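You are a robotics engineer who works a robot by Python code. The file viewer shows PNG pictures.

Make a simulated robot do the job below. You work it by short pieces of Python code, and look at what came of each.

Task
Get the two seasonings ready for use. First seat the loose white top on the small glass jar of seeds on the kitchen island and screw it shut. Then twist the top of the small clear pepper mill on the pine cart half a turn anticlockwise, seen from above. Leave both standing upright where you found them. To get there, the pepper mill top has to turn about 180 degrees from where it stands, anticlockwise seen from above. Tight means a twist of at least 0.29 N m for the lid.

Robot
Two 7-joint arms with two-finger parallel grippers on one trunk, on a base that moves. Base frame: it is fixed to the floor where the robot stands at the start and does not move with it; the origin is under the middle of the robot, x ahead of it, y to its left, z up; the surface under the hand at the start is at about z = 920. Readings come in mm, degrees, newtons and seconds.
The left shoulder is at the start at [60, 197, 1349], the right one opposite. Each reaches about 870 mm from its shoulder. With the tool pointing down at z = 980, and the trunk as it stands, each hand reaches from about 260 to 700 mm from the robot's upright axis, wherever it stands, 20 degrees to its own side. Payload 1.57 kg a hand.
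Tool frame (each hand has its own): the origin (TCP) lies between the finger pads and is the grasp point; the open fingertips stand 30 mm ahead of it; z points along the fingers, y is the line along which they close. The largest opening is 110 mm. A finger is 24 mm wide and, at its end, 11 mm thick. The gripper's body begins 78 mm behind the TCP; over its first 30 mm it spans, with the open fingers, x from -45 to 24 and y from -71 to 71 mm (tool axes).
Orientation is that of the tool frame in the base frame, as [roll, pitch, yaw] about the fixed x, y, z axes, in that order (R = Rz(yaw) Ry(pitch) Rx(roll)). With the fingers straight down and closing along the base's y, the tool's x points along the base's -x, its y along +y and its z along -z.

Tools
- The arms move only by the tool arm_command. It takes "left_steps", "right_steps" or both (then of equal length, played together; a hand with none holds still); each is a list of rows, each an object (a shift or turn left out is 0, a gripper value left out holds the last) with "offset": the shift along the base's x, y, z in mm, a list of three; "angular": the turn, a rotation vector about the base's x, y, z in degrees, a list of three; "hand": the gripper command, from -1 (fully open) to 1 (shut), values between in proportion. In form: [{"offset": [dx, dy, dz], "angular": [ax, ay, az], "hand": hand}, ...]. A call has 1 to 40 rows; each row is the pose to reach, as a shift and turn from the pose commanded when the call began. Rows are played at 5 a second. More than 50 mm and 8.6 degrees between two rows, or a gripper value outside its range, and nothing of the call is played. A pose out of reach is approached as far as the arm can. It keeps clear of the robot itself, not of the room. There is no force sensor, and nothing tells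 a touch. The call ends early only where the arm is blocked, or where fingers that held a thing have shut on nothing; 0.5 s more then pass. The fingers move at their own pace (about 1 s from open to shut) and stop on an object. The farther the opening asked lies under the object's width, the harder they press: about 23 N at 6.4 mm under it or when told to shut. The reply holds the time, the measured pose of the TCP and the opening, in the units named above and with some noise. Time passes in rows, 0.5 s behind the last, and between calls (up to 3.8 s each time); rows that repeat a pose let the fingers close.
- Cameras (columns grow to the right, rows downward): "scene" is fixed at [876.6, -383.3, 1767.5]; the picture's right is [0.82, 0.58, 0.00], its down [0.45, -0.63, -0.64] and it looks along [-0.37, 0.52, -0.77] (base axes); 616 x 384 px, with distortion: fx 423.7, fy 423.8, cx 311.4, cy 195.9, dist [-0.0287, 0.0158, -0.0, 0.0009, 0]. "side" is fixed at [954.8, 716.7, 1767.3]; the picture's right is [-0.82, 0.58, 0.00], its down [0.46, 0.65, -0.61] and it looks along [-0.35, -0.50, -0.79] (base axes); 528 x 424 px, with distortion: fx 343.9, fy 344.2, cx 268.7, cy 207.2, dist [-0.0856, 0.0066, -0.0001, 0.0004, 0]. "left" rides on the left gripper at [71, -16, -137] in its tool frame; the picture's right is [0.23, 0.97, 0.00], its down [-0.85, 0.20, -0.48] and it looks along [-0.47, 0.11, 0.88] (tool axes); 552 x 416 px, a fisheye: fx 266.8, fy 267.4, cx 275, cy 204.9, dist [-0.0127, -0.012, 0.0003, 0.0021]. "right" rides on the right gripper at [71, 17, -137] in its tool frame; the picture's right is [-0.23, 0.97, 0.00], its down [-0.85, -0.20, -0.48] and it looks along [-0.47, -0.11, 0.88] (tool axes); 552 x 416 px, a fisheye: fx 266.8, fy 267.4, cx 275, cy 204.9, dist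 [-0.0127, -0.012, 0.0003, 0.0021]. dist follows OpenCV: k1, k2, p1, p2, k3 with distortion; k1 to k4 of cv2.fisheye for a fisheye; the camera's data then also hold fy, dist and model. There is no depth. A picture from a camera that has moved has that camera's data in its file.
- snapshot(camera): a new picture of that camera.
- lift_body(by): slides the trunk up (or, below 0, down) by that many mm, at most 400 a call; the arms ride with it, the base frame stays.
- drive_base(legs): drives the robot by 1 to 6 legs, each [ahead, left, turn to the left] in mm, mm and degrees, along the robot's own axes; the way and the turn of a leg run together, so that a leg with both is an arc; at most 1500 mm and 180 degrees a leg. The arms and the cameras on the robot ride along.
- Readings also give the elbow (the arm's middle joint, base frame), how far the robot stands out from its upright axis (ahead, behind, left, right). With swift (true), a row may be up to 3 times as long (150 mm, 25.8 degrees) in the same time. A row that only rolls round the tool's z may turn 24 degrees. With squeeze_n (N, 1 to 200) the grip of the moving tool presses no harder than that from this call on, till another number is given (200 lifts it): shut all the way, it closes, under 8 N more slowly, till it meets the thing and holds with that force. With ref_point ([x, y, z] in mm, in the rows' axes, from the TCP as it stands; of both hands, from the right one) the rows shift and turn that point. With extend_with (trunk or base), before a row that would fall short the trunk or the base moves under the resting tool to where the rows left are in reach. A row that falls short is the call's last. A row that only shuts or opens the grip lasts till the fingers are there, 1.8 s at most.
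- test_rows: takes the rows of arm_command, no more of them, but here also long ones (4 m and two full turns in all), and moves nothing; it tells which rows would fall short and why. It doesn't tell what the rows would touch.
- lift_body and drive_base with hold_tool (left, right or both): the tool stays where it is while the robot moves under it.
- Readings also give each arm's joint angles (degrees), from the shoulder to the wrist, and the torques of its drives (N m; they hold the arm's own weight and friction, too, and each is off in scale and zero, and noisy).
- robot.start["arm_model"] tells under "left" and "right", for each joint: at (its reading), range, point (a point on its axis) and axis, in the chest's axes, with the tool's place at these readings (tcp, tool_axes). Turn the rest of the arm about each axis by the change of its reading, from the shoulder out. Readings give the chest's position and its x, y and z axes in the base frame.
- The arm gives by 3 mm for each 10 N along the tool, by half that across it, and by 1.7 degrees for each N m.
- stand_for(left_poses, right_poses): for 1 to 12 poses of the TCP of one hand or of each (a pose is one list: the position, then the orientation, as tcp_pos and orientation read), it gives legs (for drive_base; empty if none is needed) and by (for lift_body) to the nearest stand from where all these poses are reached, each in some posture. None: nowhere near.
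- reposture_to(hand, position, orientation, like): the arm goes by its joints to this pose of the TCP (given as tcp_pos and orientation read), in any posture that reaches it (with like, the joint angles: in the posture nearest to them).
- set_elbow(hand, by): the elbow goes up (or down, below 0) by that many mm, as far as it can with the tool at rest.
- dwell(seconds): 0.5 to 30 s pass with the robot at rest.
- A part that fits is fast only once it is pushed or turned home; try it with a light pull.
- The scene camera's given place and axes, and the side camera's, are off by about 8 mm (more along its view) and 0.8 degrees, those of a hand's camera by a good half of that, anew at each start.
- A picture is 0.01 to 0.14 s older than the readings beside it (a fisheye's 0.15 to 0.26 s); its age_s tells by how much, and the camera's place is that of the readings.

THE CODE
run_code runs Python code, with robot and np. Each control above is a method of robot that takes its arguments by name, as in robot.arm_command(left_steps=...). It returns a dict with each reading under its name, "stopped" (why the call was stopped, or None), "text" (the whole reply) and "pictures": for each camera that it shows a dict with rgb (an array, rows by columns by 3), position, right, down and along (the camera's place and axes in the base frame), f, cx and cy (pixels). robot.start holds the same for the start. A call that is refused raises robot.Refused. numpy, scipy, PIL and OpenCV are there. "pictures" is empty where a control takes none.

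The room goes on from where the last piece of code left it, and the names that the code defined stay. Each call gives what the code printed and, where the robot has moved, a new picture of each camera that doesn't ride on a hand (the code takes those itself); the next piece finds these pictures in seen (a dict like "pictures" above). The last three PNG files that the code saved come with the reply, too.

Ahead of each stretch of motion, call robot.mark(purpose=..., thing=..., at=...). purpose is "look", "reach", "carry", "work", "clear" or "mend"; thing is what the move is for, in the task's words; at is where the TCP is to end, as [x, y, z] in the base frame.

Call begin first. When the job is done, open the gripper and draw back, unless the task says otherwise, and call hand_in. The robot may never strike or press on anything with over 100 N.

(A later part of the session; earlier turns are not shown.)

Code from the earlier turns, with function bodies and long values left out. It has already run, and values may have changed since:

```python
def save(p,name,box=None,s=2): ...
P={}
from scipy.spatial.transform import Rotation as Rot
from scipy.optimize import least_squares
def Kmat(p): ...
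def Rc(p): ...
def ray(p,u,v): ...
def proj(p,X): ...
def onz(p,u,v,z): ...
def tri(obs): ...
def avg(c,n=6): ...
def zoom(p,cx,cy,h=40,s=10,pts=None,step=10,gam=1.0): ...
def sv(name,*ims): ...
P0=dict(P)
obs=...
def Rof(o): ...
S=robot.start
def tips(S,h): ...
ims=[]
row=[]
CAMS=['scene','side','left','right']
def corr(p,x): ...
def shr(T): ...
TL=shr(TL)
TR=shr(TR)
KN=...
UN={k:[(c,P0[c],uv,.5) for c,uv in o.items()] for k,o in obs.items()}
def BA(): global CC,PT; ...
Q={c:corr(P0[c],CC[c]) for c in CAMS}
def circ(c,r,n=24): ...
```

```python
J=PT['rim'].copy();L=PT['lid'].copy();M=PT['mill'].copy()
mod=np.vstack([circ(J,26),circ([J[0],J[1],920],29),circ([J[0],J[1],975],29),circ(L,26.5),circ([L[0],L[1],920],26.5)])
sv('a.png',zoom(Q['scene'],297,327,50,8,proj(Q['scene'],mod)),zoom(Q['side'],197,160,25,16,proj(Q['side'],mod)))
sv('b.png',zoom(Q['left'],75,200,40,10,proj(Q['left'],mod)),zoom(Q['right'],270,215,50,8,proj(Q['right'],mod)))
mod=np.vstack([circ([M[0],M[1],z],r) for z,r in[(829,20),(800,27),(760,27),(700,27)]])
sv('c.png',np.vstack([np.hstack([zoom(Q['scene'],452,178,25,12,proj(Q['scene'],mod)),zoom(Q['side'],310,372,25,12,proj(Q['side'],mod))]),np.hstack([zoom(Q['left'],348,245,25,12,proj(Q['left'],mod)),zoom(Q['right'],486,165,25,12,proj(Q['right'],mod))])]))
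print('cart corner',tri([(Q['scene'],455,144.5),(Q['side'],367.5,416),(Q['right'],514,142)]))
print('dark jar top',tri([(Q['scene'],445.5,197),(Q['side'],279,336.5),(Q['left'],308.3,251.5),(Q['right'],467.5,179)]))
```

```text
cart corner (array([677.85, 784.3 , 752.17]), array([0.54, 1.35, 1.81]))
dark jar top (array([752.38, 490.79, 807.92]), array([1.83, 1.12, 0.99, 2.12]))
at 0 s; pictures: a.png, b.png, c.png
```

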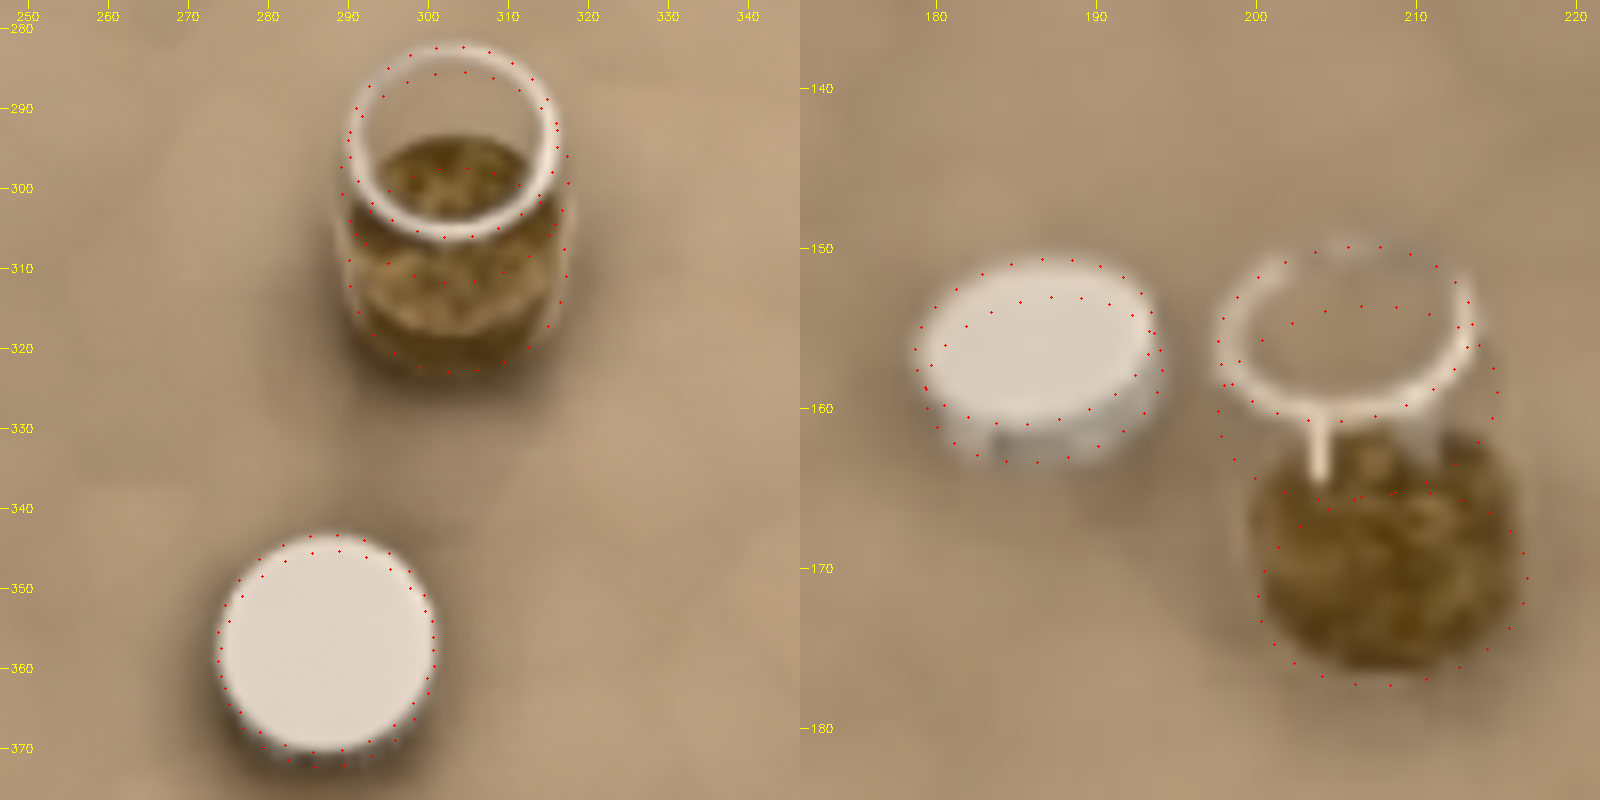

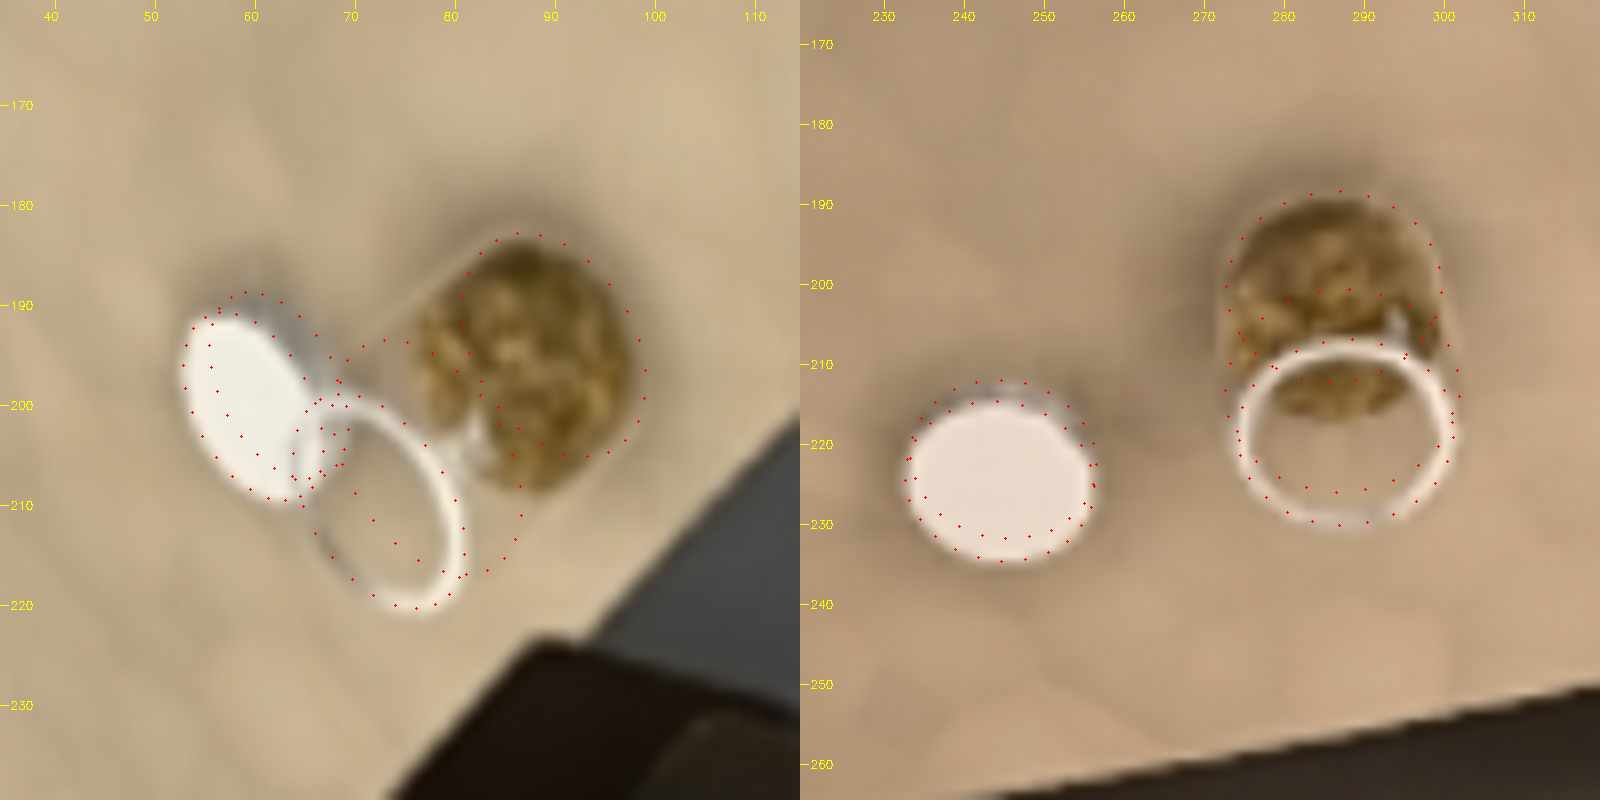

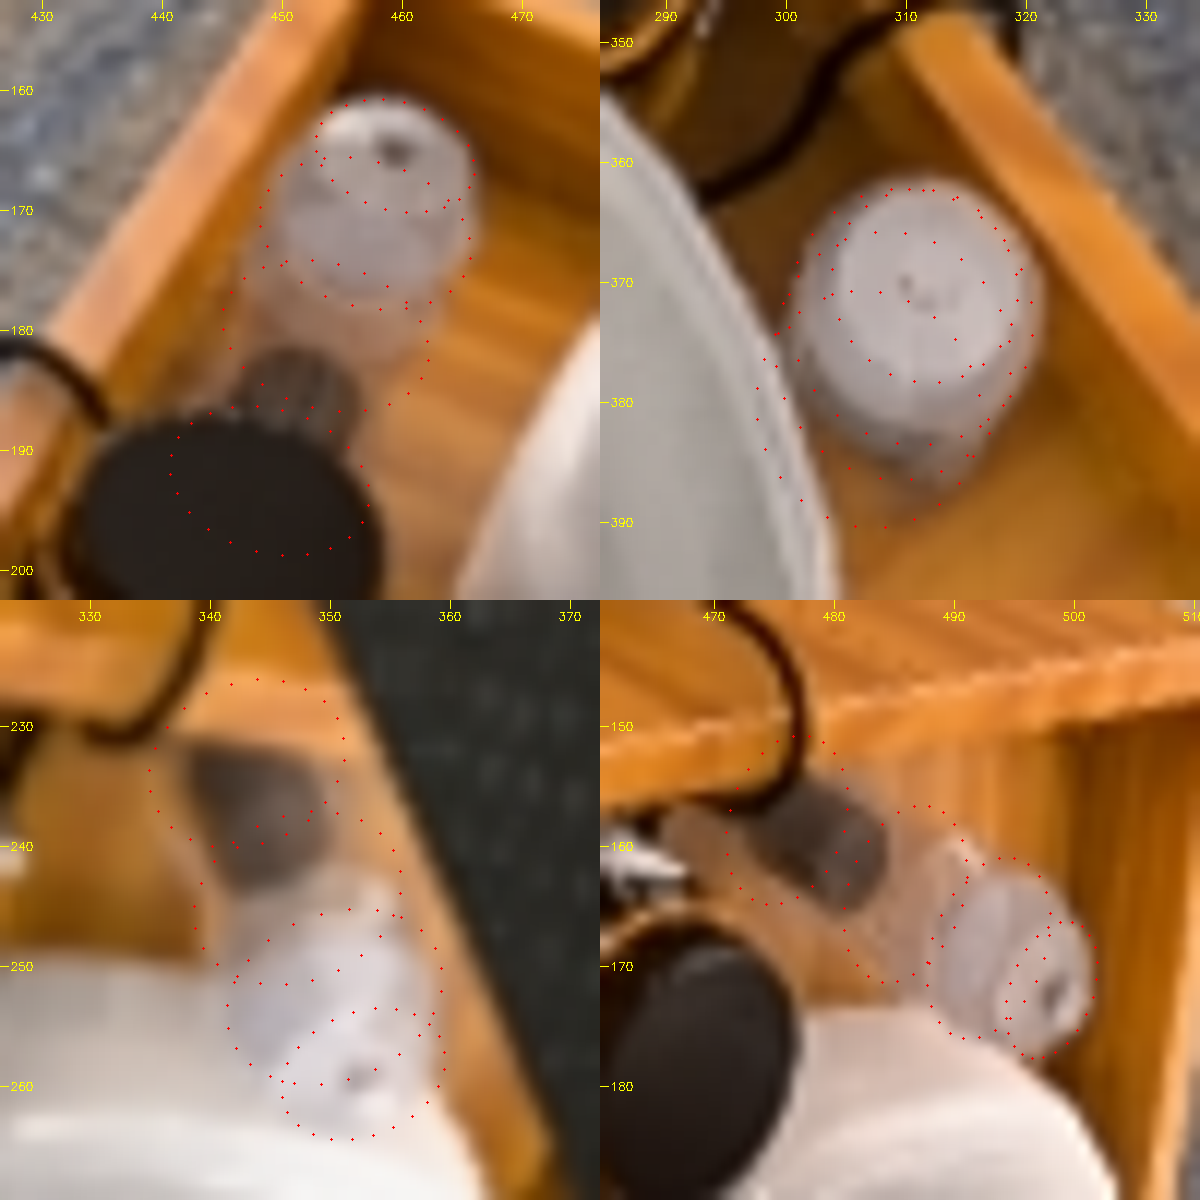

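```python
sv('a.png',zoom(Q['scene'],500,200,110,5,step=20))
sv('b.png',zoom(Q['side'],260,330,110,5,step=20))
sv('c.png',zoom(Q['right'],470,200,100,5,step=20))
```

```text
at 0 s; pictures: a.png, b.png, c.png
```

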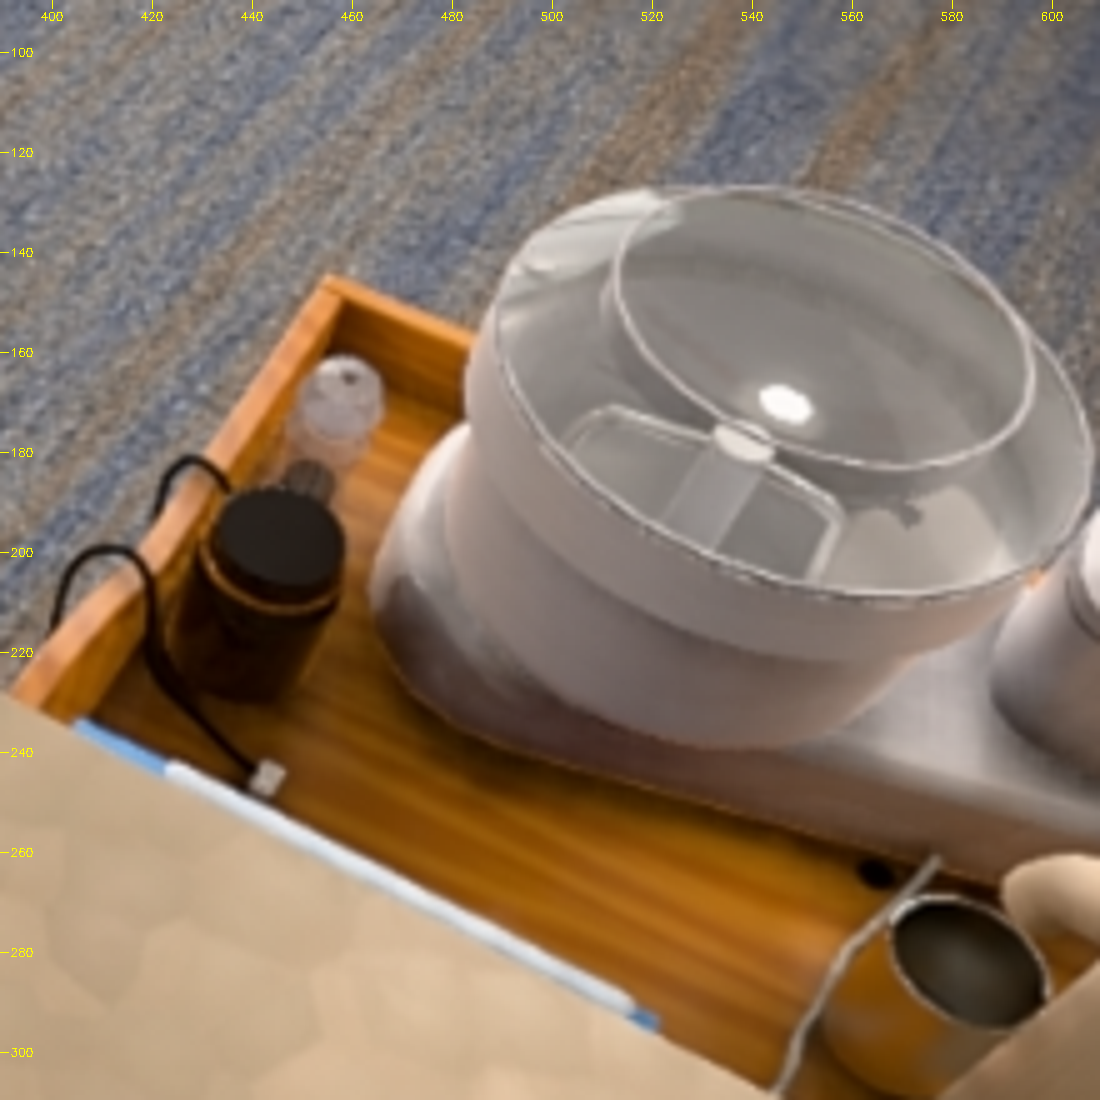

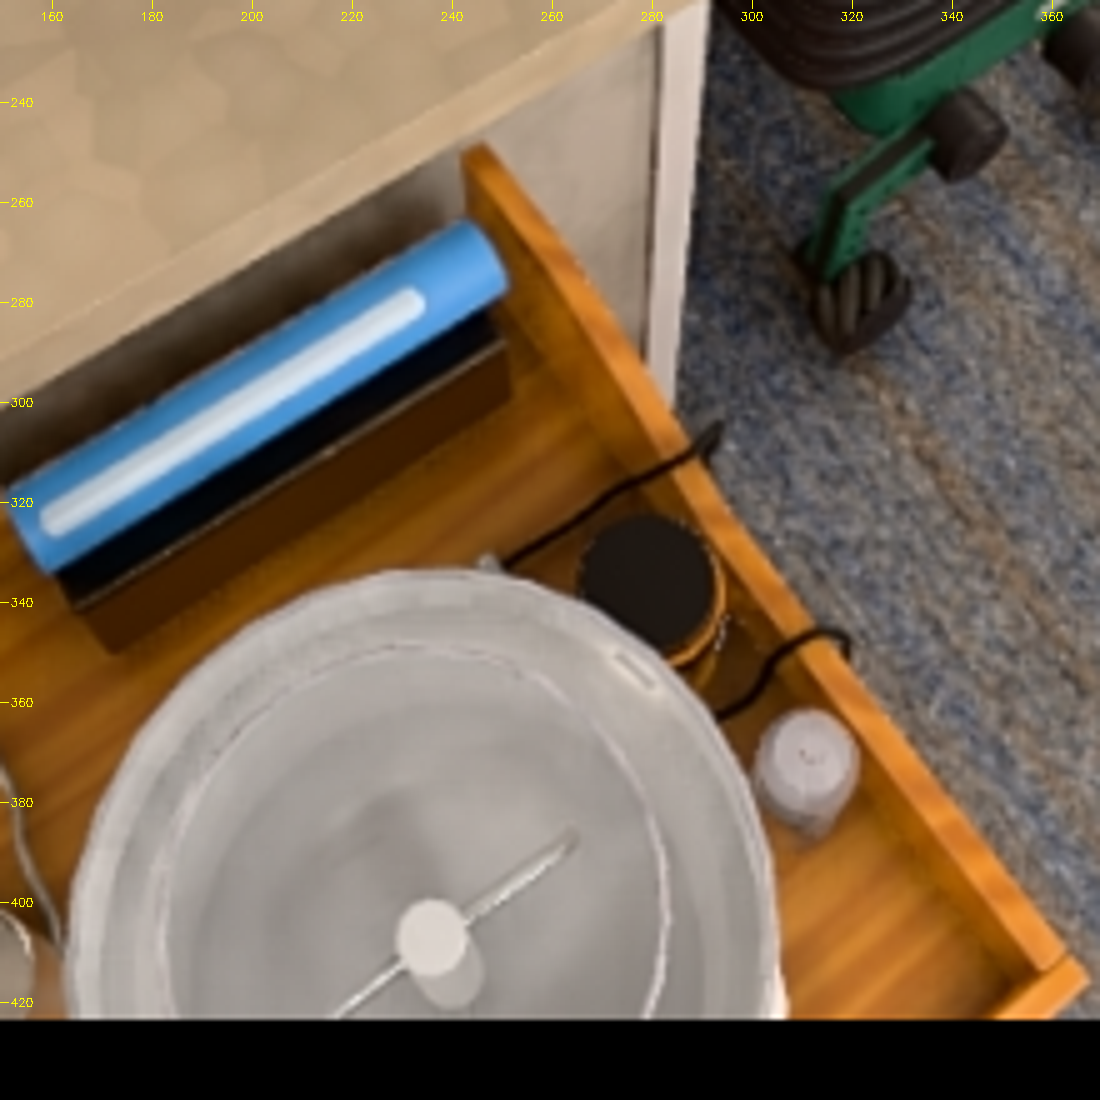

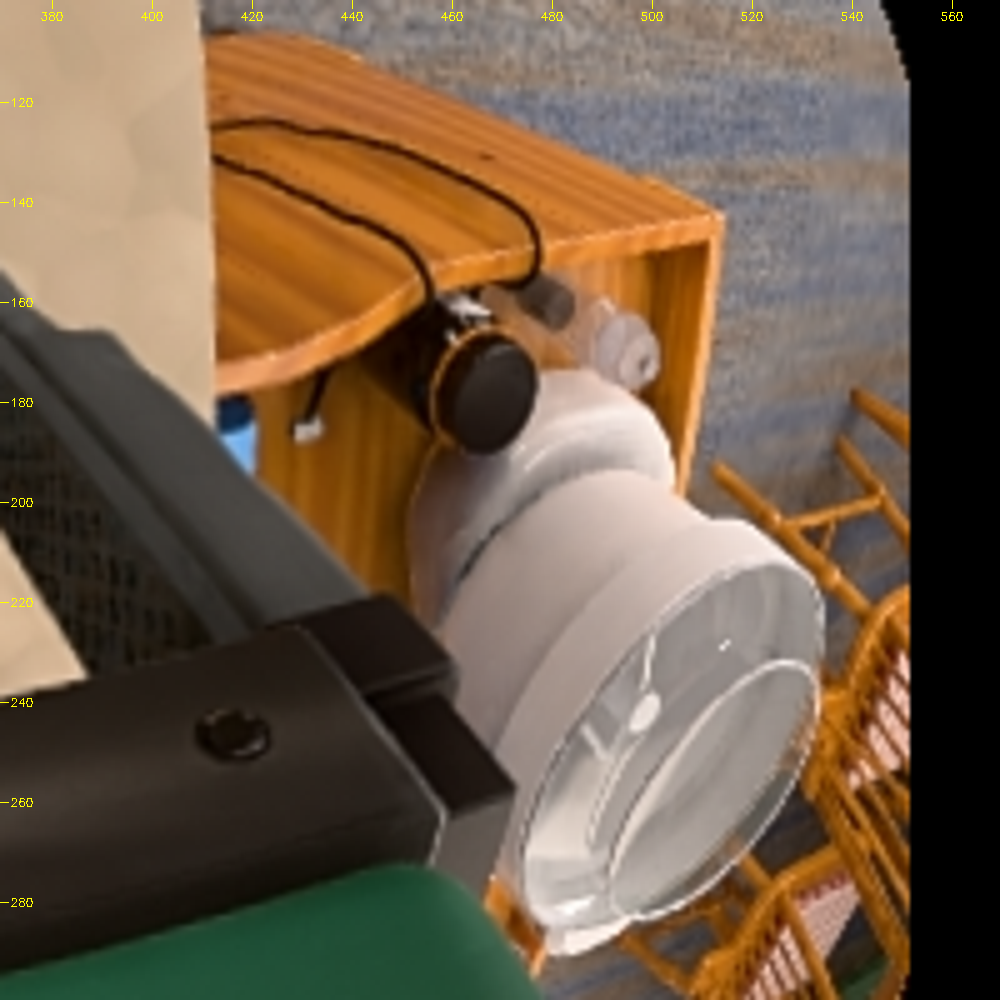

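```python
hub,e=tri([(Q['scene'],538.5,178),(Q['side'],236,407),(Q['right'],498.5,242)]);print('hub',hub,e)
rimobs=[('scene',489,155),('scene',608,182),('scene',568,209),('scene',520,197),('side',163,410),('side',305,410),('side',238,333.5),('right',474.5,272),('right',522,212),('right',534,225),('right',490,236)]
def f(x): return [np.linalg.norm(onz(Q[c],u,v,x[2])[:2]-x[:2])-x[3] for c,u,v in rimobs]
o=least_squares(f,[*hub,150]);print('bowl',o.x,o.fun)
print('plug',tri([(Q['scene'],443,245),(Q['right'],431,185.5),(Q['left'],274.5,241)]))
print('cable over wall',tri([(Q['scene'],427.5,181.3),(Q['side'],314,346),(Q['right'],477,152),(Q['left'],338,226)]))
for z in (745,752,760): print(z,[onz(Q['side'],u,v,z) for u,v in[(327,365),(323,368),(360,408)]],[onz(Q['right'],u,v,z) for u,v in[(485,147),(485,151.5),(505,143.5)]])
AM=S['arm_model']
def fk(h,q,ch=None):
    m=AM[h];R=np.eye(3);t=np.zeros(3);pts=[];axs=[]
    for i in range(7):
        a=np.array(m['axis'][i]);a=a/np.linalg.norm(a);p=np.array(m['point'][i])
        pts.append(R@p+t);axs.append(R@a)
        Ri=Rot.from_rotvec(a*np.radians(q[i]-m['at'][i])).as_matrix()
        t=t+R@(p-Ri@p);R=R@Ri
    T=R@np.array(m['tcp'])+t;RR=R@np.array(m['tool_axes']).T
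    pts=np.array(pts);axs=np.array(axs)
    if ch is not None:
        c,A=ch; T=A@T+c;RR=A@RR;pts=pts@A.T+c;axs=axs@A.T
    return T,RR,pts,axs
def chest(S): return np.array(S['chest position']),np.array(S['chest axes']).T
def ik(h,p,R,q0,ch):
    lo,hi=np.array(AM[h]['range']).T;q0=np.clip(np.array(q0,float),lo+.1,hi-.1)
    def f(q):
        T,RR,_,_=fk(h,q,ch); return np.r_[T-p,5*Rot.from_matrix(RR@R.T).as_rotvec(degrees=True),.02*(q-q0)]
    o=least_squares(f,q0,bounds=(lo,hi));return o.x,np.linalg.norm(o.fun[:6])
for h in('left','right'): print(fk(h,S[h+'_joint angles'],chest(S))[0],S[h+'_tcp_pos'])
RD=np.diag([-1.,1,-1])
def Rz(a): return Rot.from_euler('z',a,degrees=True).as_matrix()
def Ry(a): return Rot.from_euler('y',a,degrees=True).as_matrix()
def Rside(az,dn): return Rz(az)@Ry(-(90-dn))@RD
def eul(R): return Rot.from_matrix(R).as_euler('xyz',degrees=True)
print(Rside(0,0))
for dx,dz in[(0,0),(0,-150),(80,-150)]:
    c,A=chest(S);ch=(c+[dx,0,dz],A);print(dx,dz)
    print(' lid',*ik('right',[674,-176,951],RD,S['right_joint angles'],ch))
    print(' jar',*ik('right',[641,-74,1025],RD,S['right_joint angles'],ch))
    for az in(-45,-70,-90):
        for dn in (20,35): print(' hold',az,dn,*ik('left',[641,-74,955],Rside(az,dn),S['left_joint angles'],ch))
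```

```text
hub [947.18 591.39 924.61] [1.11 1.28 0.67]
bowl [947.63 591.2  974.74 146.6 ] [-1.75  2.6  -1.96  1.92 -0.55  1.94  1.83 -3.33 -2.74 -1.23  3.25]
plug (array([807.39, 406.39, 707.3 ]), array([0.74, 2.22, 2.15]))
cable over wall (array([678.98, 559.28, 768.27]), array([5.5 , 3.11, 6.71, 1.16]))
745 [array([676.38, 621.75, 745.  ]), array([690.89, 621.34, 745.  ]), array([677.42, 759.24, 745.  ])] [array([683.21, 618.16, 745.  ]), array([699.71, 619.7 , 745.  ]), array([682.31, 732.64, 745.  ])]
752 [array([678.25, 622.42, 752.  ]), array([692.66, 622.01, 752.  ]), array([679.28, 758.97, 752.  ])] [array([680.05, 611.44, 752.  ]), array([696.38, 612.97, 752.  ]), array([679.16, 724.75, 752.  ])]
760 [array([680.39, 623.19, 760.  ]), array([694.69, 622.78, 760.  ]), array([681.42, 758.67, 760.  ])] [array([676.44, 603.77, 760.  ]), array([692.58, 605.28, 760.  ]), array([675.57, 715.74, 760.  ])]
[ 395.28  309.93 1256.42] [398.5, 311.0, 1254.7]
[ 443.21  -56.3  1290.91] [447.3, -55.0, 1290.0]
[[-0.  0.  1.]
 [ 0.  1.  0.]
 [-1.  0. -0.]]
0 0
 lid [-2.22 97.65 -1.52 13.22  1.62 68.07  1.83] 8.470794159649326
 jar [-12.28  75.61  -0.7   44.39   0.78  60.    11.7 ] 0.029839331747283815
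 hold -45 20 [  3.79  92.13  24.82  75.2  -47.78 -43.29  -8.38] 0.022834657636210266
 hold -45 35 [  5.87  86.34  31.77  78.16 -36.9  -21.65 -19.84] 0.019791257964837872
 hold -70 20 [ -7.8   97.5   -3.07  48.22 -76.72 -60.26  36.55] 0.05578555031402865
 hold -70 35 [ 17.   102.43  57.22  56.45  -2.84  24.04 -96.17] 0.028560751703517292
 hold -90 20 [   0.23  113.21   39.85   13.08   33.47   67.75 -119.28] 28.868827352027505
 hold -90 35 [  -3.25  108.13   33.23   13.16   25.78   63.68 -109.12] 12.050682339596225
0 -150
 lid [-2.28 74.6  -0.88 31.81  0.89 73.58  1.78] 0.06177395754113604
 jar [-12.43  60.74  -1.09  45.42   0.98  73.84  11.61] 0.029338081558804855
 hold -45 20 [ 11.59  69.18  33.49  97.1  -38.99 -36.72 -14.76] 0.01633747596576295
 hold -45 35 [ 10.25  63.26  36.51  94.77 -24.86 -15.33 -22.89] 0.013832279913812338
 hold -70 20 [ 31.27  97.72  71.15  76.02  -7.12  21.96 -94.22] 0.02334922854831809
 hold -70 35 [ 22.92  80.69  57.76  76.31  -5.73  21.48 -78.37] 0.019015116806526008
 hold -90 20 [  11.07   91.46   46.24   41.07   25.99   62.24 -112.2 ] 0.036341397766470995
 hold -90 35 [   8.92   82.41   42.03   47.64   16.36   55.43 -101.08] 0.02918327696461161
80 -150
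 lid [-2.85 53.27 -0.83 74.72  0.84 52.02  1.82] 0.007832377775549678
 jar [-14.74  42.75  -1.38  79.53   1.1   57.74  13.13] 0.005739039648640084
 hold -45 20 [  9.76  63.33  29.99 115.12 -30.43 -50.41 -21.59] 0.017422713960739303
 hold -45 35 [  5.22  53.66  29.14 113.76 -20.24 -30.11 -19.86] 0.014263034730975864
 hold -70 20 [ 42.28  99.06  70.52  98.85 -28.81   9.72 -76.88] 0.02311956241669212
 hold -70 35 [ 31.94  77.56  60.19  99.59 -23.95   7.91 -61.64] 0.017924785590982997
 hold -90 20 [  30.05   90.26   61.07   77.09    8.04   41.29 -110.34] 0.01799484367996065
 hold -90 35 [ 24.92  78.18  55.53  80.84   1.54  36.25 -96.13] 0.01623441148846549
at 0 s; pictures: none, as the robot has not moved
```

```python
print('table corner',tri([(Q['scene'],139,329),(Q['right'],149,117),(Q['side'],238,113)]))
print('432',tri([(Q['scene'],151,113),(Q['side'],329,66)]))
print('wheel FL',onz(Q['side'],321,280,60),onz(Q['left'],259,50,60),'FR',onz(Q['right'],233,52,60))
def ease(n,a=.25):
    t=(np.arange(n)+.5)/n; v=np.minimum(1,np.minimum(t,1-t)/a); s=np.cumsum(v); return s/s[-1]
def bez(pts,s):
    pts=[np.array(p,float) for p in pts]
    while len(pts)>1: pts=[a+(b-a)*s for a,b in zip(pts,pts[1:])]
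    return pts[0]
def g(w): return float(np.clip(1-2*w/110,-1,1))
CMD={}
def sync(r):
    for h in('left','right'): CMD[h]=[np.array(r[h+'_tcp_pos'],float),Rof(r[h+'_orientation'])]
sync(S)
def plan(h,p,R=None,n=10,via=(),w=None,rv=None,a=.25):
    p0,R0=CMD[h]
    if rv is None: rv=np.zeros(3) if R is None else Rot.from_matrix(R@R0.T).as_rotvec(degrees=True)
    rows=[]
    for s in ease(n,a):
        d={'offset':(bez([p0,*via,p],s)-p0).tolist(),'angular':(np.array(rv,float)*s).tolist()}
        if w is not None: d['hand']=g(w)
        rows.append(d)
    return rows
LOG=[]
def show(r):
    print('t',r['t'],'stopped',r['stopped'])
    for h in('left','right'): print(h,r[h+'_tcp_pos'],r[h+'_orientation'],'w',r[h+'_gripper_width'],'\n   q',r[h+'_joint angles'],'\n   tq',r[h+'_joint torques'],'\n   cmd',CMD[h][0],eul(CMD[h][1]))
    print('chest',r['chest position'],r['robot x, y, heading'])
def go(left=None,right=None,quiet=False,**kw):
    global last
    if left: kw['left_steps']=left
    if right: kw['right_steps']=right
    r=robot.arm_command(**kw)
    for h,rows in(('left',left),('right',right)):
        if rows:
            CMD[h]=[CMD[h][0]+np.array(rows[-1].get('offset',[0,0,0])),Rot.from_rotvec(rows[-1].get('angular',[0,0,0]),degrees=True).as_matrix()@CMD[h][1]]
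    last=r;LOG.append(r)
    if not quiet: show(r)
    if r['stopped']: print(r['text'])
    return r
def sim(h,rows,q,ch,every=4):
    p0,R0=CMD[h]
    for i,d in enumerate(rows):
        q,e=ik(h,p0+d['offset'],Rot.from_rotvec(d['angular'],degrees=True).as_matrix()@R0,q,ch)
        if i%every==0 or i==len(rows)-1: print(i,q,round(e,1),'elbow',fk(h,q,ch)[2][3])
    return q
c,A=chest(S);ch=(c+[0,0,-180],A)
for az in(-60,-70,-80):
    RL=Rside(az,22);print(az)
    sim('left',plan('left',np.array([641,-74,955])-10*RL[:,2],RL,26),S['left_joint angles'],ch,6)
sim('right',plan('right',[674,-176,952],Rz(163)@RD,26),S['right_joint angles'],ch,6)
```

```text
table corner (array([ 384.44, -302.19,  917.82]), array([1.77, 5.18, 4.9 ]))
432 (array([ 204.77,   -1.07, 1202.7 ]), array([0.23, 0.23]))
wheel FL [229.15 199.59  60.  ] [229.84 201.61  60.  ] FR [ 222.72 -212.86   60.  ]
-60
0 [ 17.79   2.27  -0.7   90.88   0.21  86.76 -18.7 ] 0.0 elbow [ 103.98  211.58 1478.15]
6 [ 14.87   0.68   2.47 104.26  10.92  66.21 -26.22] 0.0 elbow [  96.89  205.15 1479.35]
12 [ 14.14  10.9   11.61 117.23  42.88  34.4  -62.63] 0.0 elbow [ 150.44  212.35 1467.64]
18 [  21.17   41.88   31.32  110.29   97.38   23.64 -139.94] 0.0 elbow [ 279.76  262.44 1380.24]
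24 [  13.63   63.54   30.2    91.65   99.65   33.04 -158.19] 0.0 elbow [ 346.45  248.01 1280.15]
25 [  13.45   64.     30.18   91.12   99.42   33.25 -158.26] 0.0 elbow [ 347.48  247.31 1277.78]
-70
0 [ 17.8    2.28  -0.7   90.86   0.23  86.78 -18.75] 0.0 elbow [ 104.05  211.62 1478.14]
6 [ 15.34   1.48   2.23 103.39  12.04  67.42 -28.85] 0.0 elbow [ 100.92  206.74 1478.78]
12 [ 15.68  13.25  11.41 114.27  43.47  39.85 -67.64] 0.0 elbow [ 161.68  218.21 1463.57]
18 [  22.63   45.24   31.3   103.74   74.14   29.34 -123.57] 0.0 elbow [ 289.07  272.66 1366.38]
24 [  15.89   68.47   33.28   81.35   70.75   36.74 -137.67] 0.0 elbow [ 352.42  259.97 1255.62]
25 [  15.65   68.95   33.24   80.7    70.56   37.03 -137.74] 0.0 elbow [ 353.37  258.96 1253.08]
-80
0 [ 17.81   2.3   -0.71  90.85   0.25  86.8  -18.8 ] 0.0 elbow [ 104.13  211.65 1478.13]
6 [ 15.81   2.36   2.07 102.43  13.03  68.76 -31.33] 0.0 elbow [ 105.38  208.48 1478.08]
12 [ 17.    15.91  11.43 110.83  42.91  45.3  -71.28] 0.0 elbow [ 174.11  224.53 1458.38]
18 [  20.35   48.09   27.53   95.89   61.31   39.19 -115.09] 0.0 elbow [ 300.85  268.91 1353.25]
24 [  12.3    72.44   29.61   67.96   56.27   49.38 -125.38] 0.0 elbow [ 360.9   244.56 1233.52]
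25 [  12.03   72.99   29.6    67.11   56.1    49.76 -125.43] 0.0 elbow [ 361.72  243.25 1230.54]
0 [-21.13  14.44  -1.42  69.     0.39  96.66  19.04] 0.0 elbow [ 163.31 -158.37 1461.09]
6 [-14.6   19.7    1.2   73.49  -0.41  86.91 -15.79] 0.0 elbow [ 192.16 -162.33 1449.61]
12 [ -4.15  33.65   8.36  71.37  -4.81  75.38 -69.22] 0.0 elbow [ 259.1  -178.18 1408.27]
18 [   3.13   53.88   16.32   56.07  -13.86   71.71 -120.49] 0.0 elbow [ 329.78 -202.71 1324.74]
24 [   3.32   72.33   19.94   32.16  -19.46   77.31 -154.97] 0.0 elbow [ 364.92 -203.55 1231.7 ]
25 [   3.23   72.9    20.     31.23  -19.55   77.63 -155.79] 0.0 elbow [ 365.54 -203.06 1228.66]
at 0 s; pictures: none, as the robot has not moved
```

```python
robot.mark(purpose='reach',thing='loose white top and small glass jar of seeds',at=[447,-55,1130])
r=robot.lift_body(by=-160);sync(r);show(r);last=r
RL=Rside(-72,22);RR=Rz(160)@RD
pL=np.array([J[0],J[1],953])-8*RL[:,2]
preL=pL-85*RL[:,2]
rl=plan('left',preL,RL,25,via=[[520,200,1080]],a=.2);rr=plan('right',[L[0],L[1],1015],RR,25,via=[[660,-190,1130]],w=80,a=.2)
t=robot.test_rows(left_steps=rl,right_steps=rr);print({k:v for k,v in t.items() if k!='pictures'})
t=robot.test_rows(left_steps=plan('left',pL,RL,25),right_steps=plan('right',[L[0],L[1],951],RR,25));print(t['text'])
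print(pL,preL)
```

```text
t 2.5 stopped None
left [398.5, 311.1, 1094.7] [-179.9, -0.1, 180.0] w 110.1 
   q [18.4, 8.9, -0.2, 116.8, 0.1, 54.3, -18.6] 
   tq [0.16, -9.25, 0.29, -4.91, -0.01, 0.01, -0.05] 
   cmd [ 398.5  311.1 1094.7] [-179.9   -0.1 -180. ]
right [446.7, -53.5, 1130.4] [-179.9, -0.1, -179.9] w 110.1 
   q [-21.5, 15.4, -1.4, 100.8, 0.4, 63.8, 19.9] 
   tq [0.34, -11.8, 0.36, -4.99, 0.05, -0.05, 0.01] 
   cmd [ 446.7  -53.5 1130.4] [-179.9   -0.1 -179.9]
chest [0.6, 1.0, 1189.2] [-1.2, -0.8, -0.1]
{'stopped': None, 'text': 'every row is in reach', 'every row is in reach': ''}
every row is in reach
[639.24 -66.54 956.  ] [614.89   8.41 987.84]
at 3 s; pictures: scene, side
```

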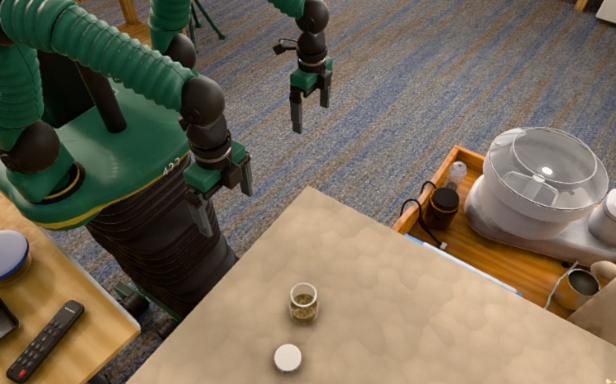

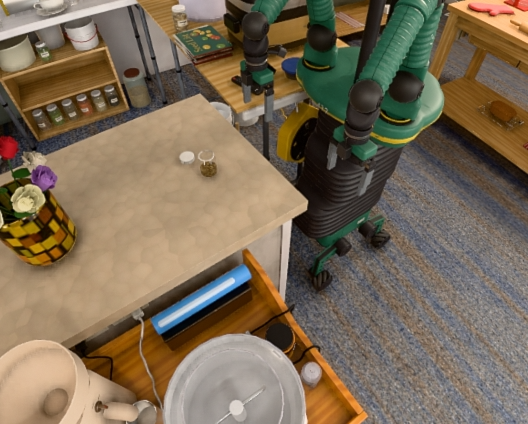

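```python
def shots(n=4,cams=CAMS):
    global P,Q
    P={c:avg(c,n) for c in cams};Q={c:corr(P[c],CC[c]) for c in cams};return dict(P)
P1=shots();S1=last
def toolpts(r,h,Lc): return np.array(Lc,float)@Rof(r[h+'_orientation']).T+r[h+'_tcp_pos']
Lc=[[71,-16,-137]]+[[x,y,z] for x in(-45,24) for y in(-71,71) for z in(-78,-108)]+[[0,0,-175],[0,0,-243]]
sv('a.png',zoom(Q['scene'],308,70,70,6,proj(Q['scene'],np.vstack([toolpts(last,'left',Lc),tips(last,'left')])),gam=.7),zoom(Q['side'],358,135,60,7,proj(Q['side'],np.vstack([toolpts(last,'left',Lc),tips(last,'left')])),gam=.7))
mod=np.vstack([circ(J,26),circ([J[0],J[1],920],29),circ(L,26)])
u=proj(Q['left'],(J+L)/2)[0];v=proj(Q['right'],(J+L)/2)[0]
sv('b.png',zoom(Q['left'],*u,50,8,proj(Q['left'],mod)),zoom(Q['right'],*v,50,8,proj(Q['right'],mod)))
sv('c.png',zoom(Q['scene'],215,165,80,6,proj(Q['scene'],np.vstack([toolpts(last,'right',Lc),tips(last,'right')])),gam=.7))
```

```text
at 3 s; pictures: a.png, b.png, c.png
```

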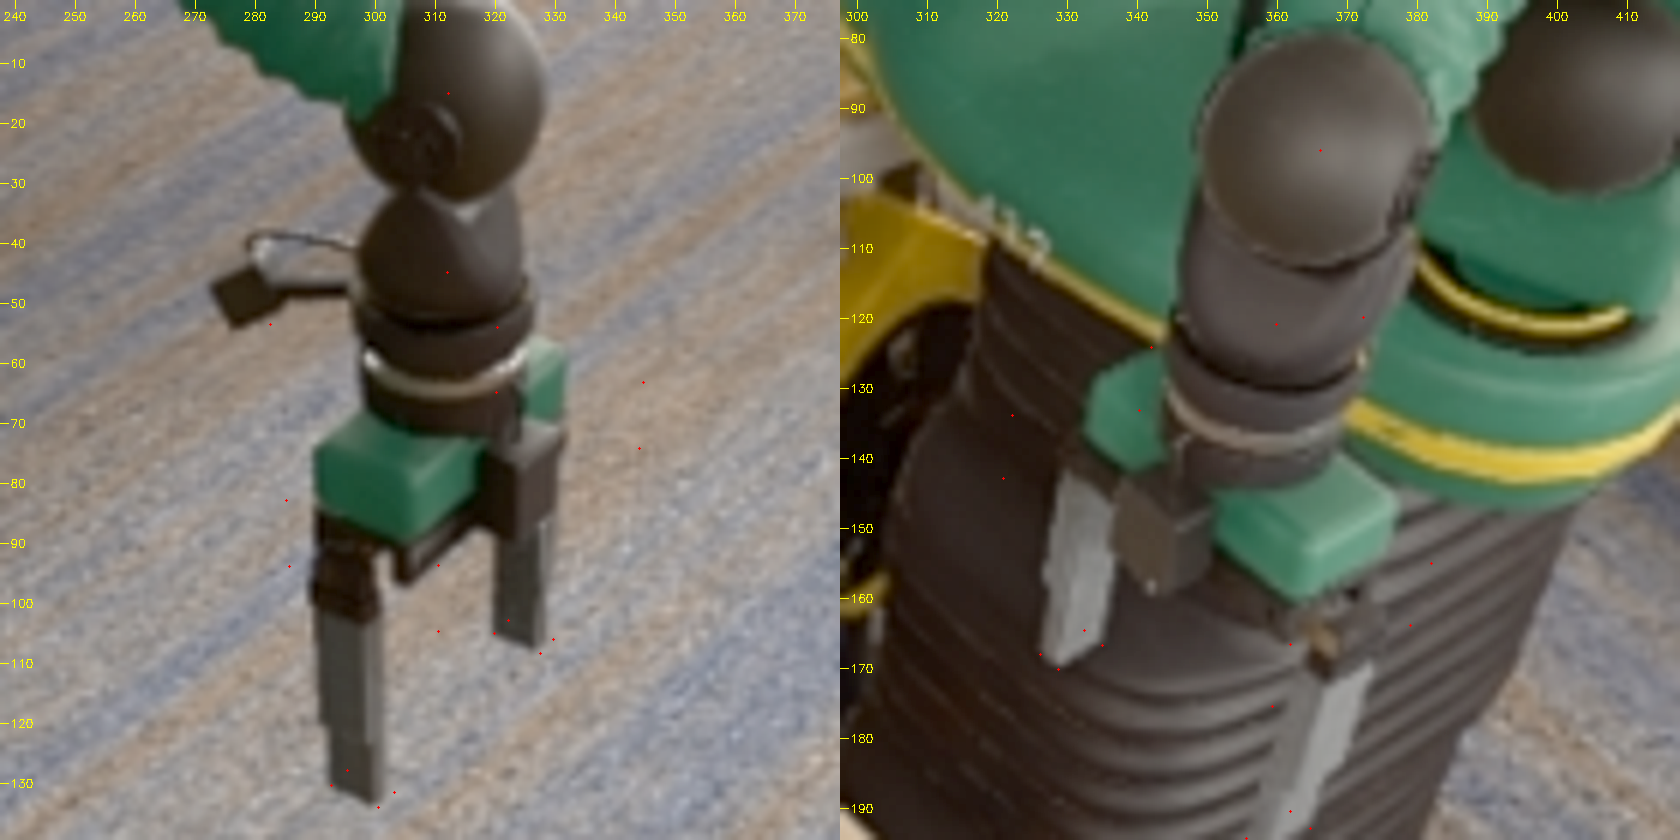

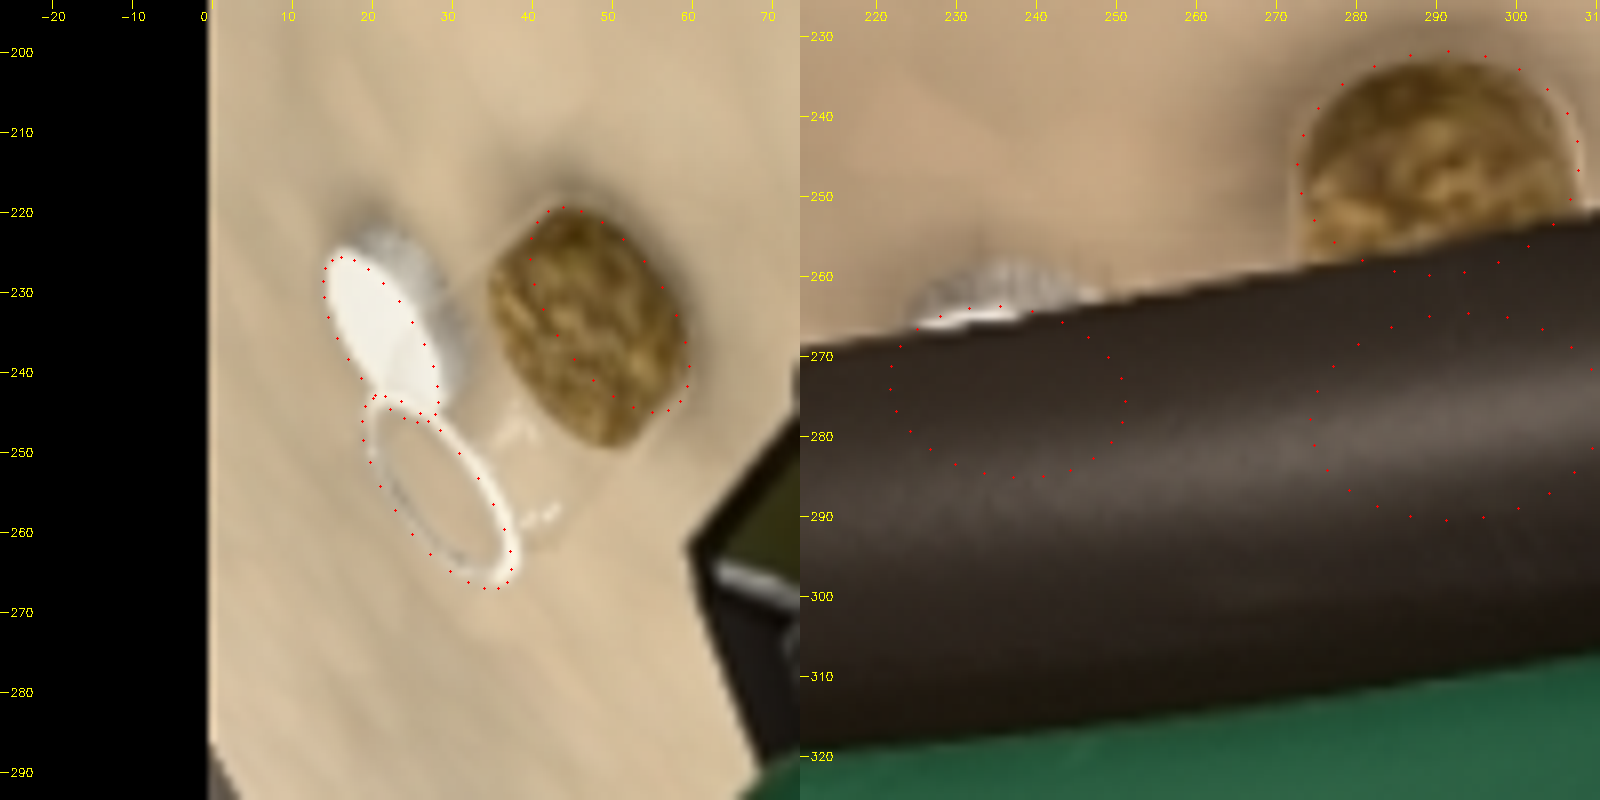

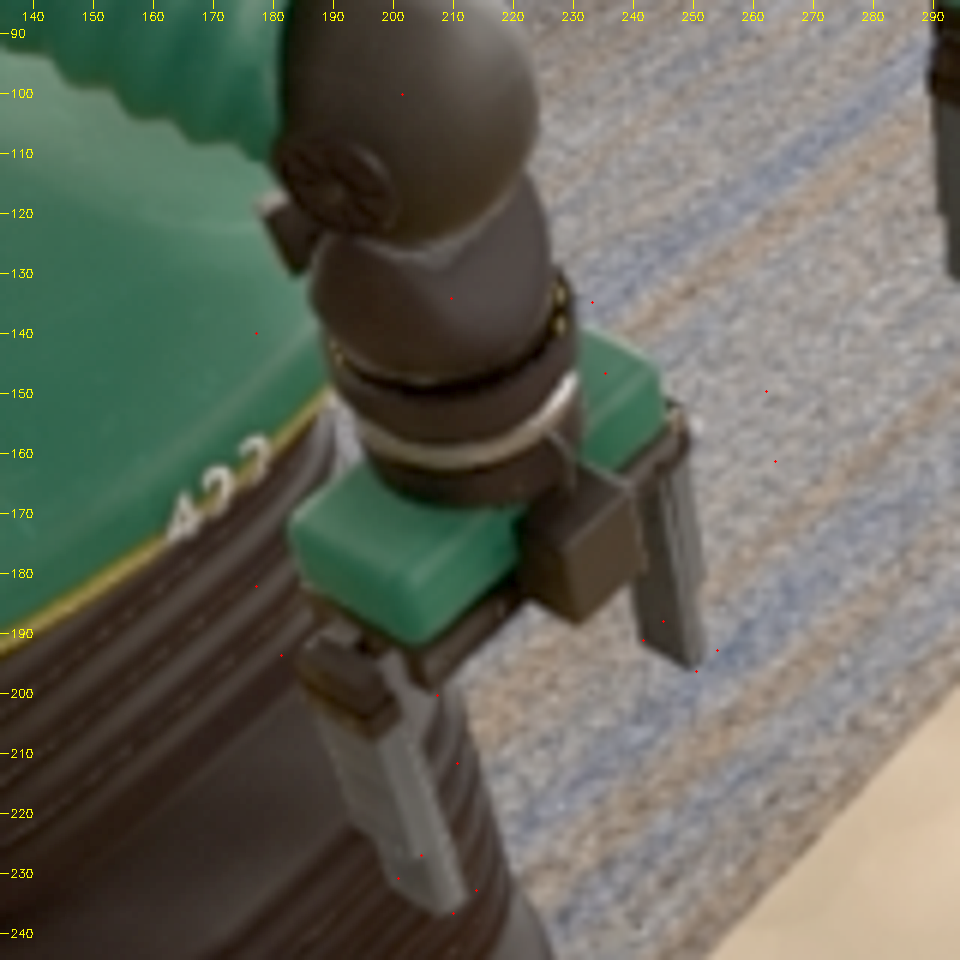

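```python
robot.mark(purpose='reach',thing='loose white top (right hand) and small glass jar of seeds (left hand)',at=[float(L[0]),float(L[1]),952])
go(rl,rr)
P2=shots();S2=last
save(Q['left'],'a.png');save(Q['right'],'b.png')
print(proj(Q['left'],[J,L]),proj(Q['right'],[J,L]))
```

```text
t 8.6 stopped None
left [612.5, 8.4, 989.6] [-179.7, 67.9, 108.7] w 110.1 
   q [30.0, 66.6, 39.3, 89.3, 58.1, 38.7, -135.3] 
   tq [0.59, -17.01, 5.86, -2.5, 0.58, 0.86, -0.1] 
   cmd [614.89   8.41 987.84] [-180.   68.  108.]
right [676.0, -178.3, 1014.7] [179.8, 0.3, -20.1] w 80.1 
   q [3.4, 69.3, 20.4, 29.9, -19.3, 82.6, -153.1] 
   tq [0.08, -21.42, 1.42, -5.4, 0.01, 0.02, 0.0] 
   cmd [ 674.04 -175.96 1015.  ] [180.   0. -20.]
chest [3.4, -0.2, 1187.8] [-1.2, -0.8, -0.1]
[[263.84 200.66]
 [268.71 144.05]] [[196.21 281.86]
 [274.2  162.69]]
at 9 s; pictures: scene, side, a.png, b.png
```

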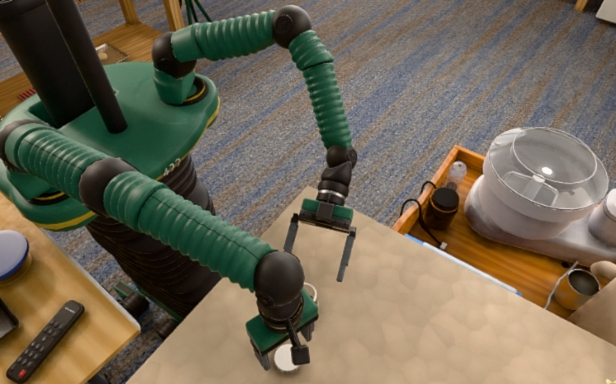

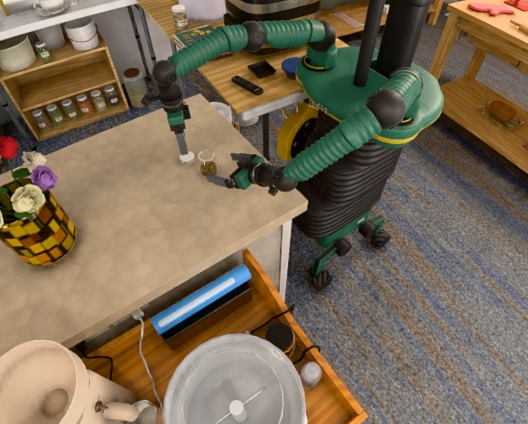

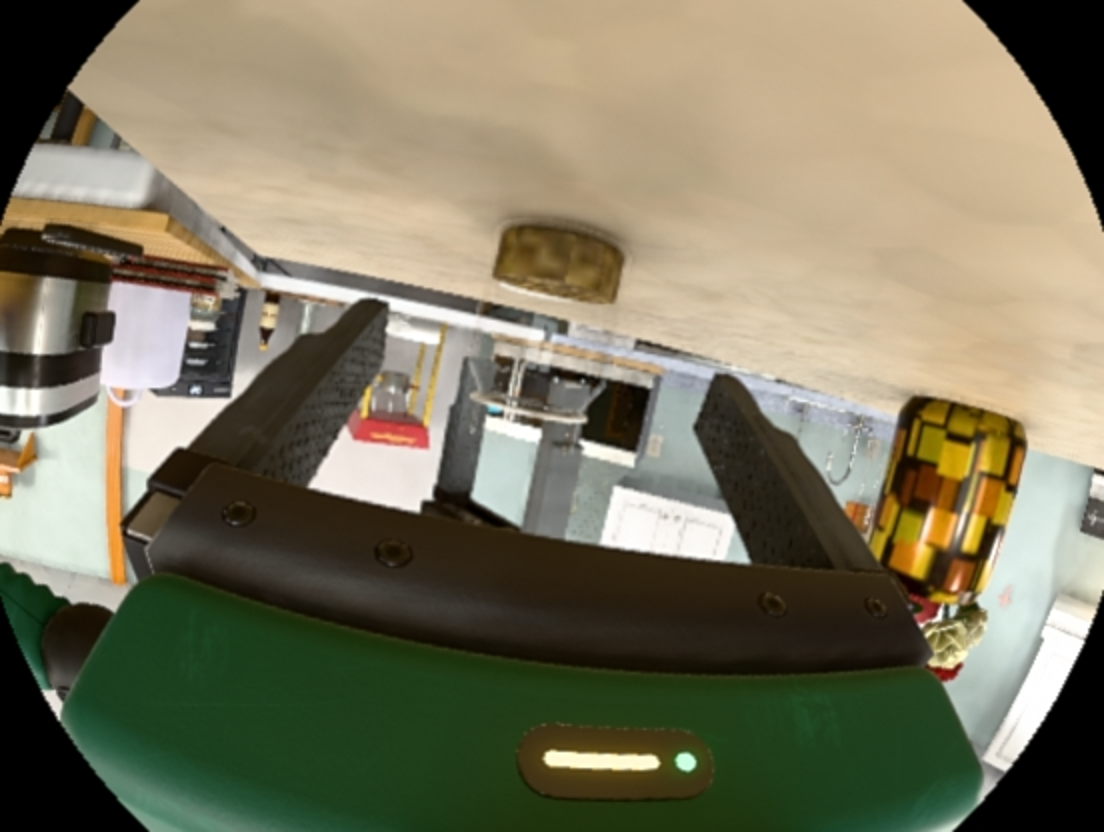

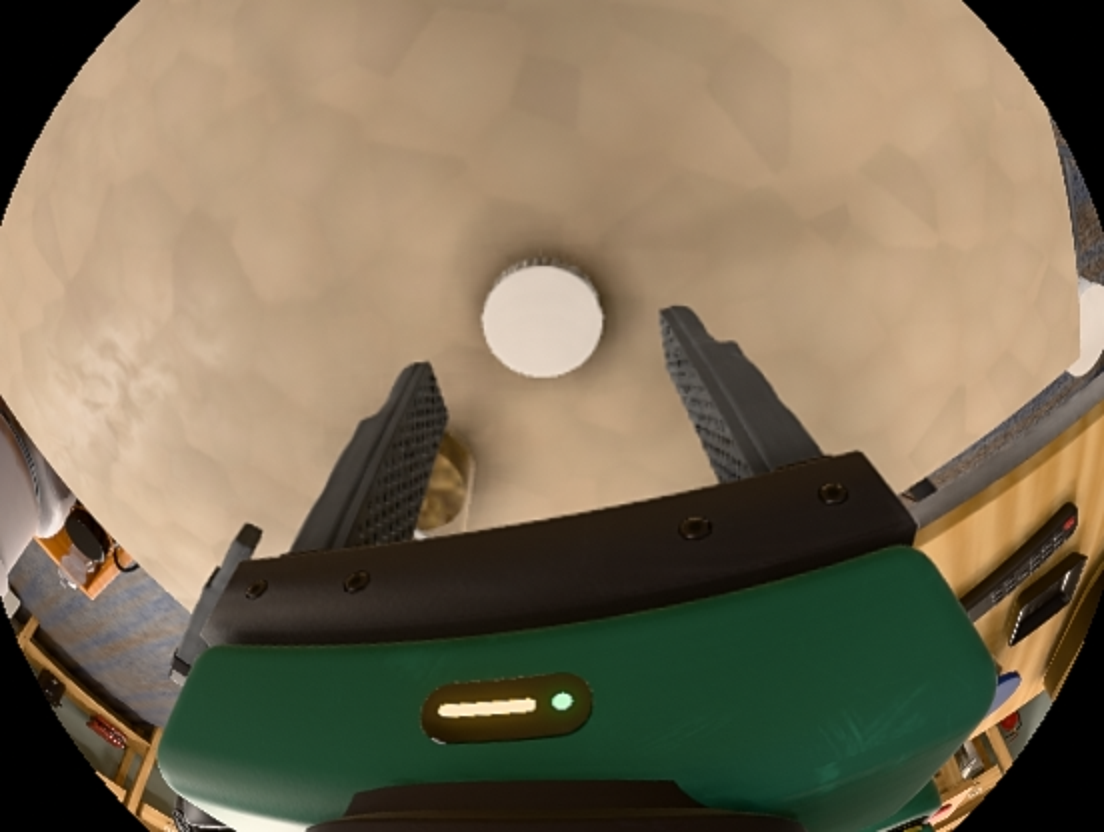

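```python
for i in range(3):
    r=robot.snapshot(camera='right');print(list(r.keys()),r['pictures']['right']['position'],r['pictures']['right']['along']*100)
R=Rof(S1['left_orientation']);t=np.array(S1['left_tcp_pos']);nrm=R@np.array([16,71,0.])
for uv in[(272.5,47.5),(276,54.5),(285,50),(281,43),(279,39)]:
    o,d=ray(corr(P1['scene'],CC['scene']),*uv);X=o+d*((t-o)@nrm)/(d@nrm);print(R.T@(X-t))
for SS,PP in((S,P0),(S1,P1),(S2,P2)):
    for h in('left','right'): print(h,Rof(SS[h+'_orientation']).T@(PP[h]['position']-SS[h+'_tcp_pos']), fk(h,SS[h+'_joint angles'],chest(SS))[0]-SS[h+'_tcp_pos'])
mod=np.vstack([circ(J,26),circ([J[0],J[1],920],29),circ([J[0],J[1],975],29),circ(L,26),circ([L[0],L[1],920],26),tips(last,'right')])
sv('a.png',zoom(Q['left'],270,165,60,9,proj(Q['left'],mod)))
sv('b.png',zoom(Q['right'],272,160,45,12,proj(Q['right'],mod)))
```

```text
['stopped', 'text', 'taken', 'pictures'] [ 739.1 -219.  1152.1] [-40.43  26.09 -87.67]
['stopped', 'text', 'taken', 'pictures'] [ 739.1 -219.  1152.1] [-40.43  26.09 -87.67]
['stopped', 'text', 'taken', 'pictures'] [ 739.1 -219.  1152.1] [-40.43  26.09 -87.67]
[  95.3   -21.48 -147.02]
[  87.73  -19.77 -130.8 ]
[  64.66  -14.57 -147.73]
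[  73.55  -16.57 -163.19]
[  77.85  -17.54 -172.05]
left [  71.44  -16.7  -136.28] [-3.22 -1.07  1.72]
right [  70.71   17.82 -137.68] [-4.09 -1.3   0.91]
left [  71.94  -16.64 -136.45] [-3.74 -1.08  2.18]
right [  70.01   16.48 -136.51] [-4.05 -1.56  2.11]
left [  71.91  -14.96 -136.36] [-2.04 -1.64  1.26]
right [  72.52   17.02 -137.72] [-2.76 -1.66  1.45]
at 9 s; pictures: a.png, b.png
```

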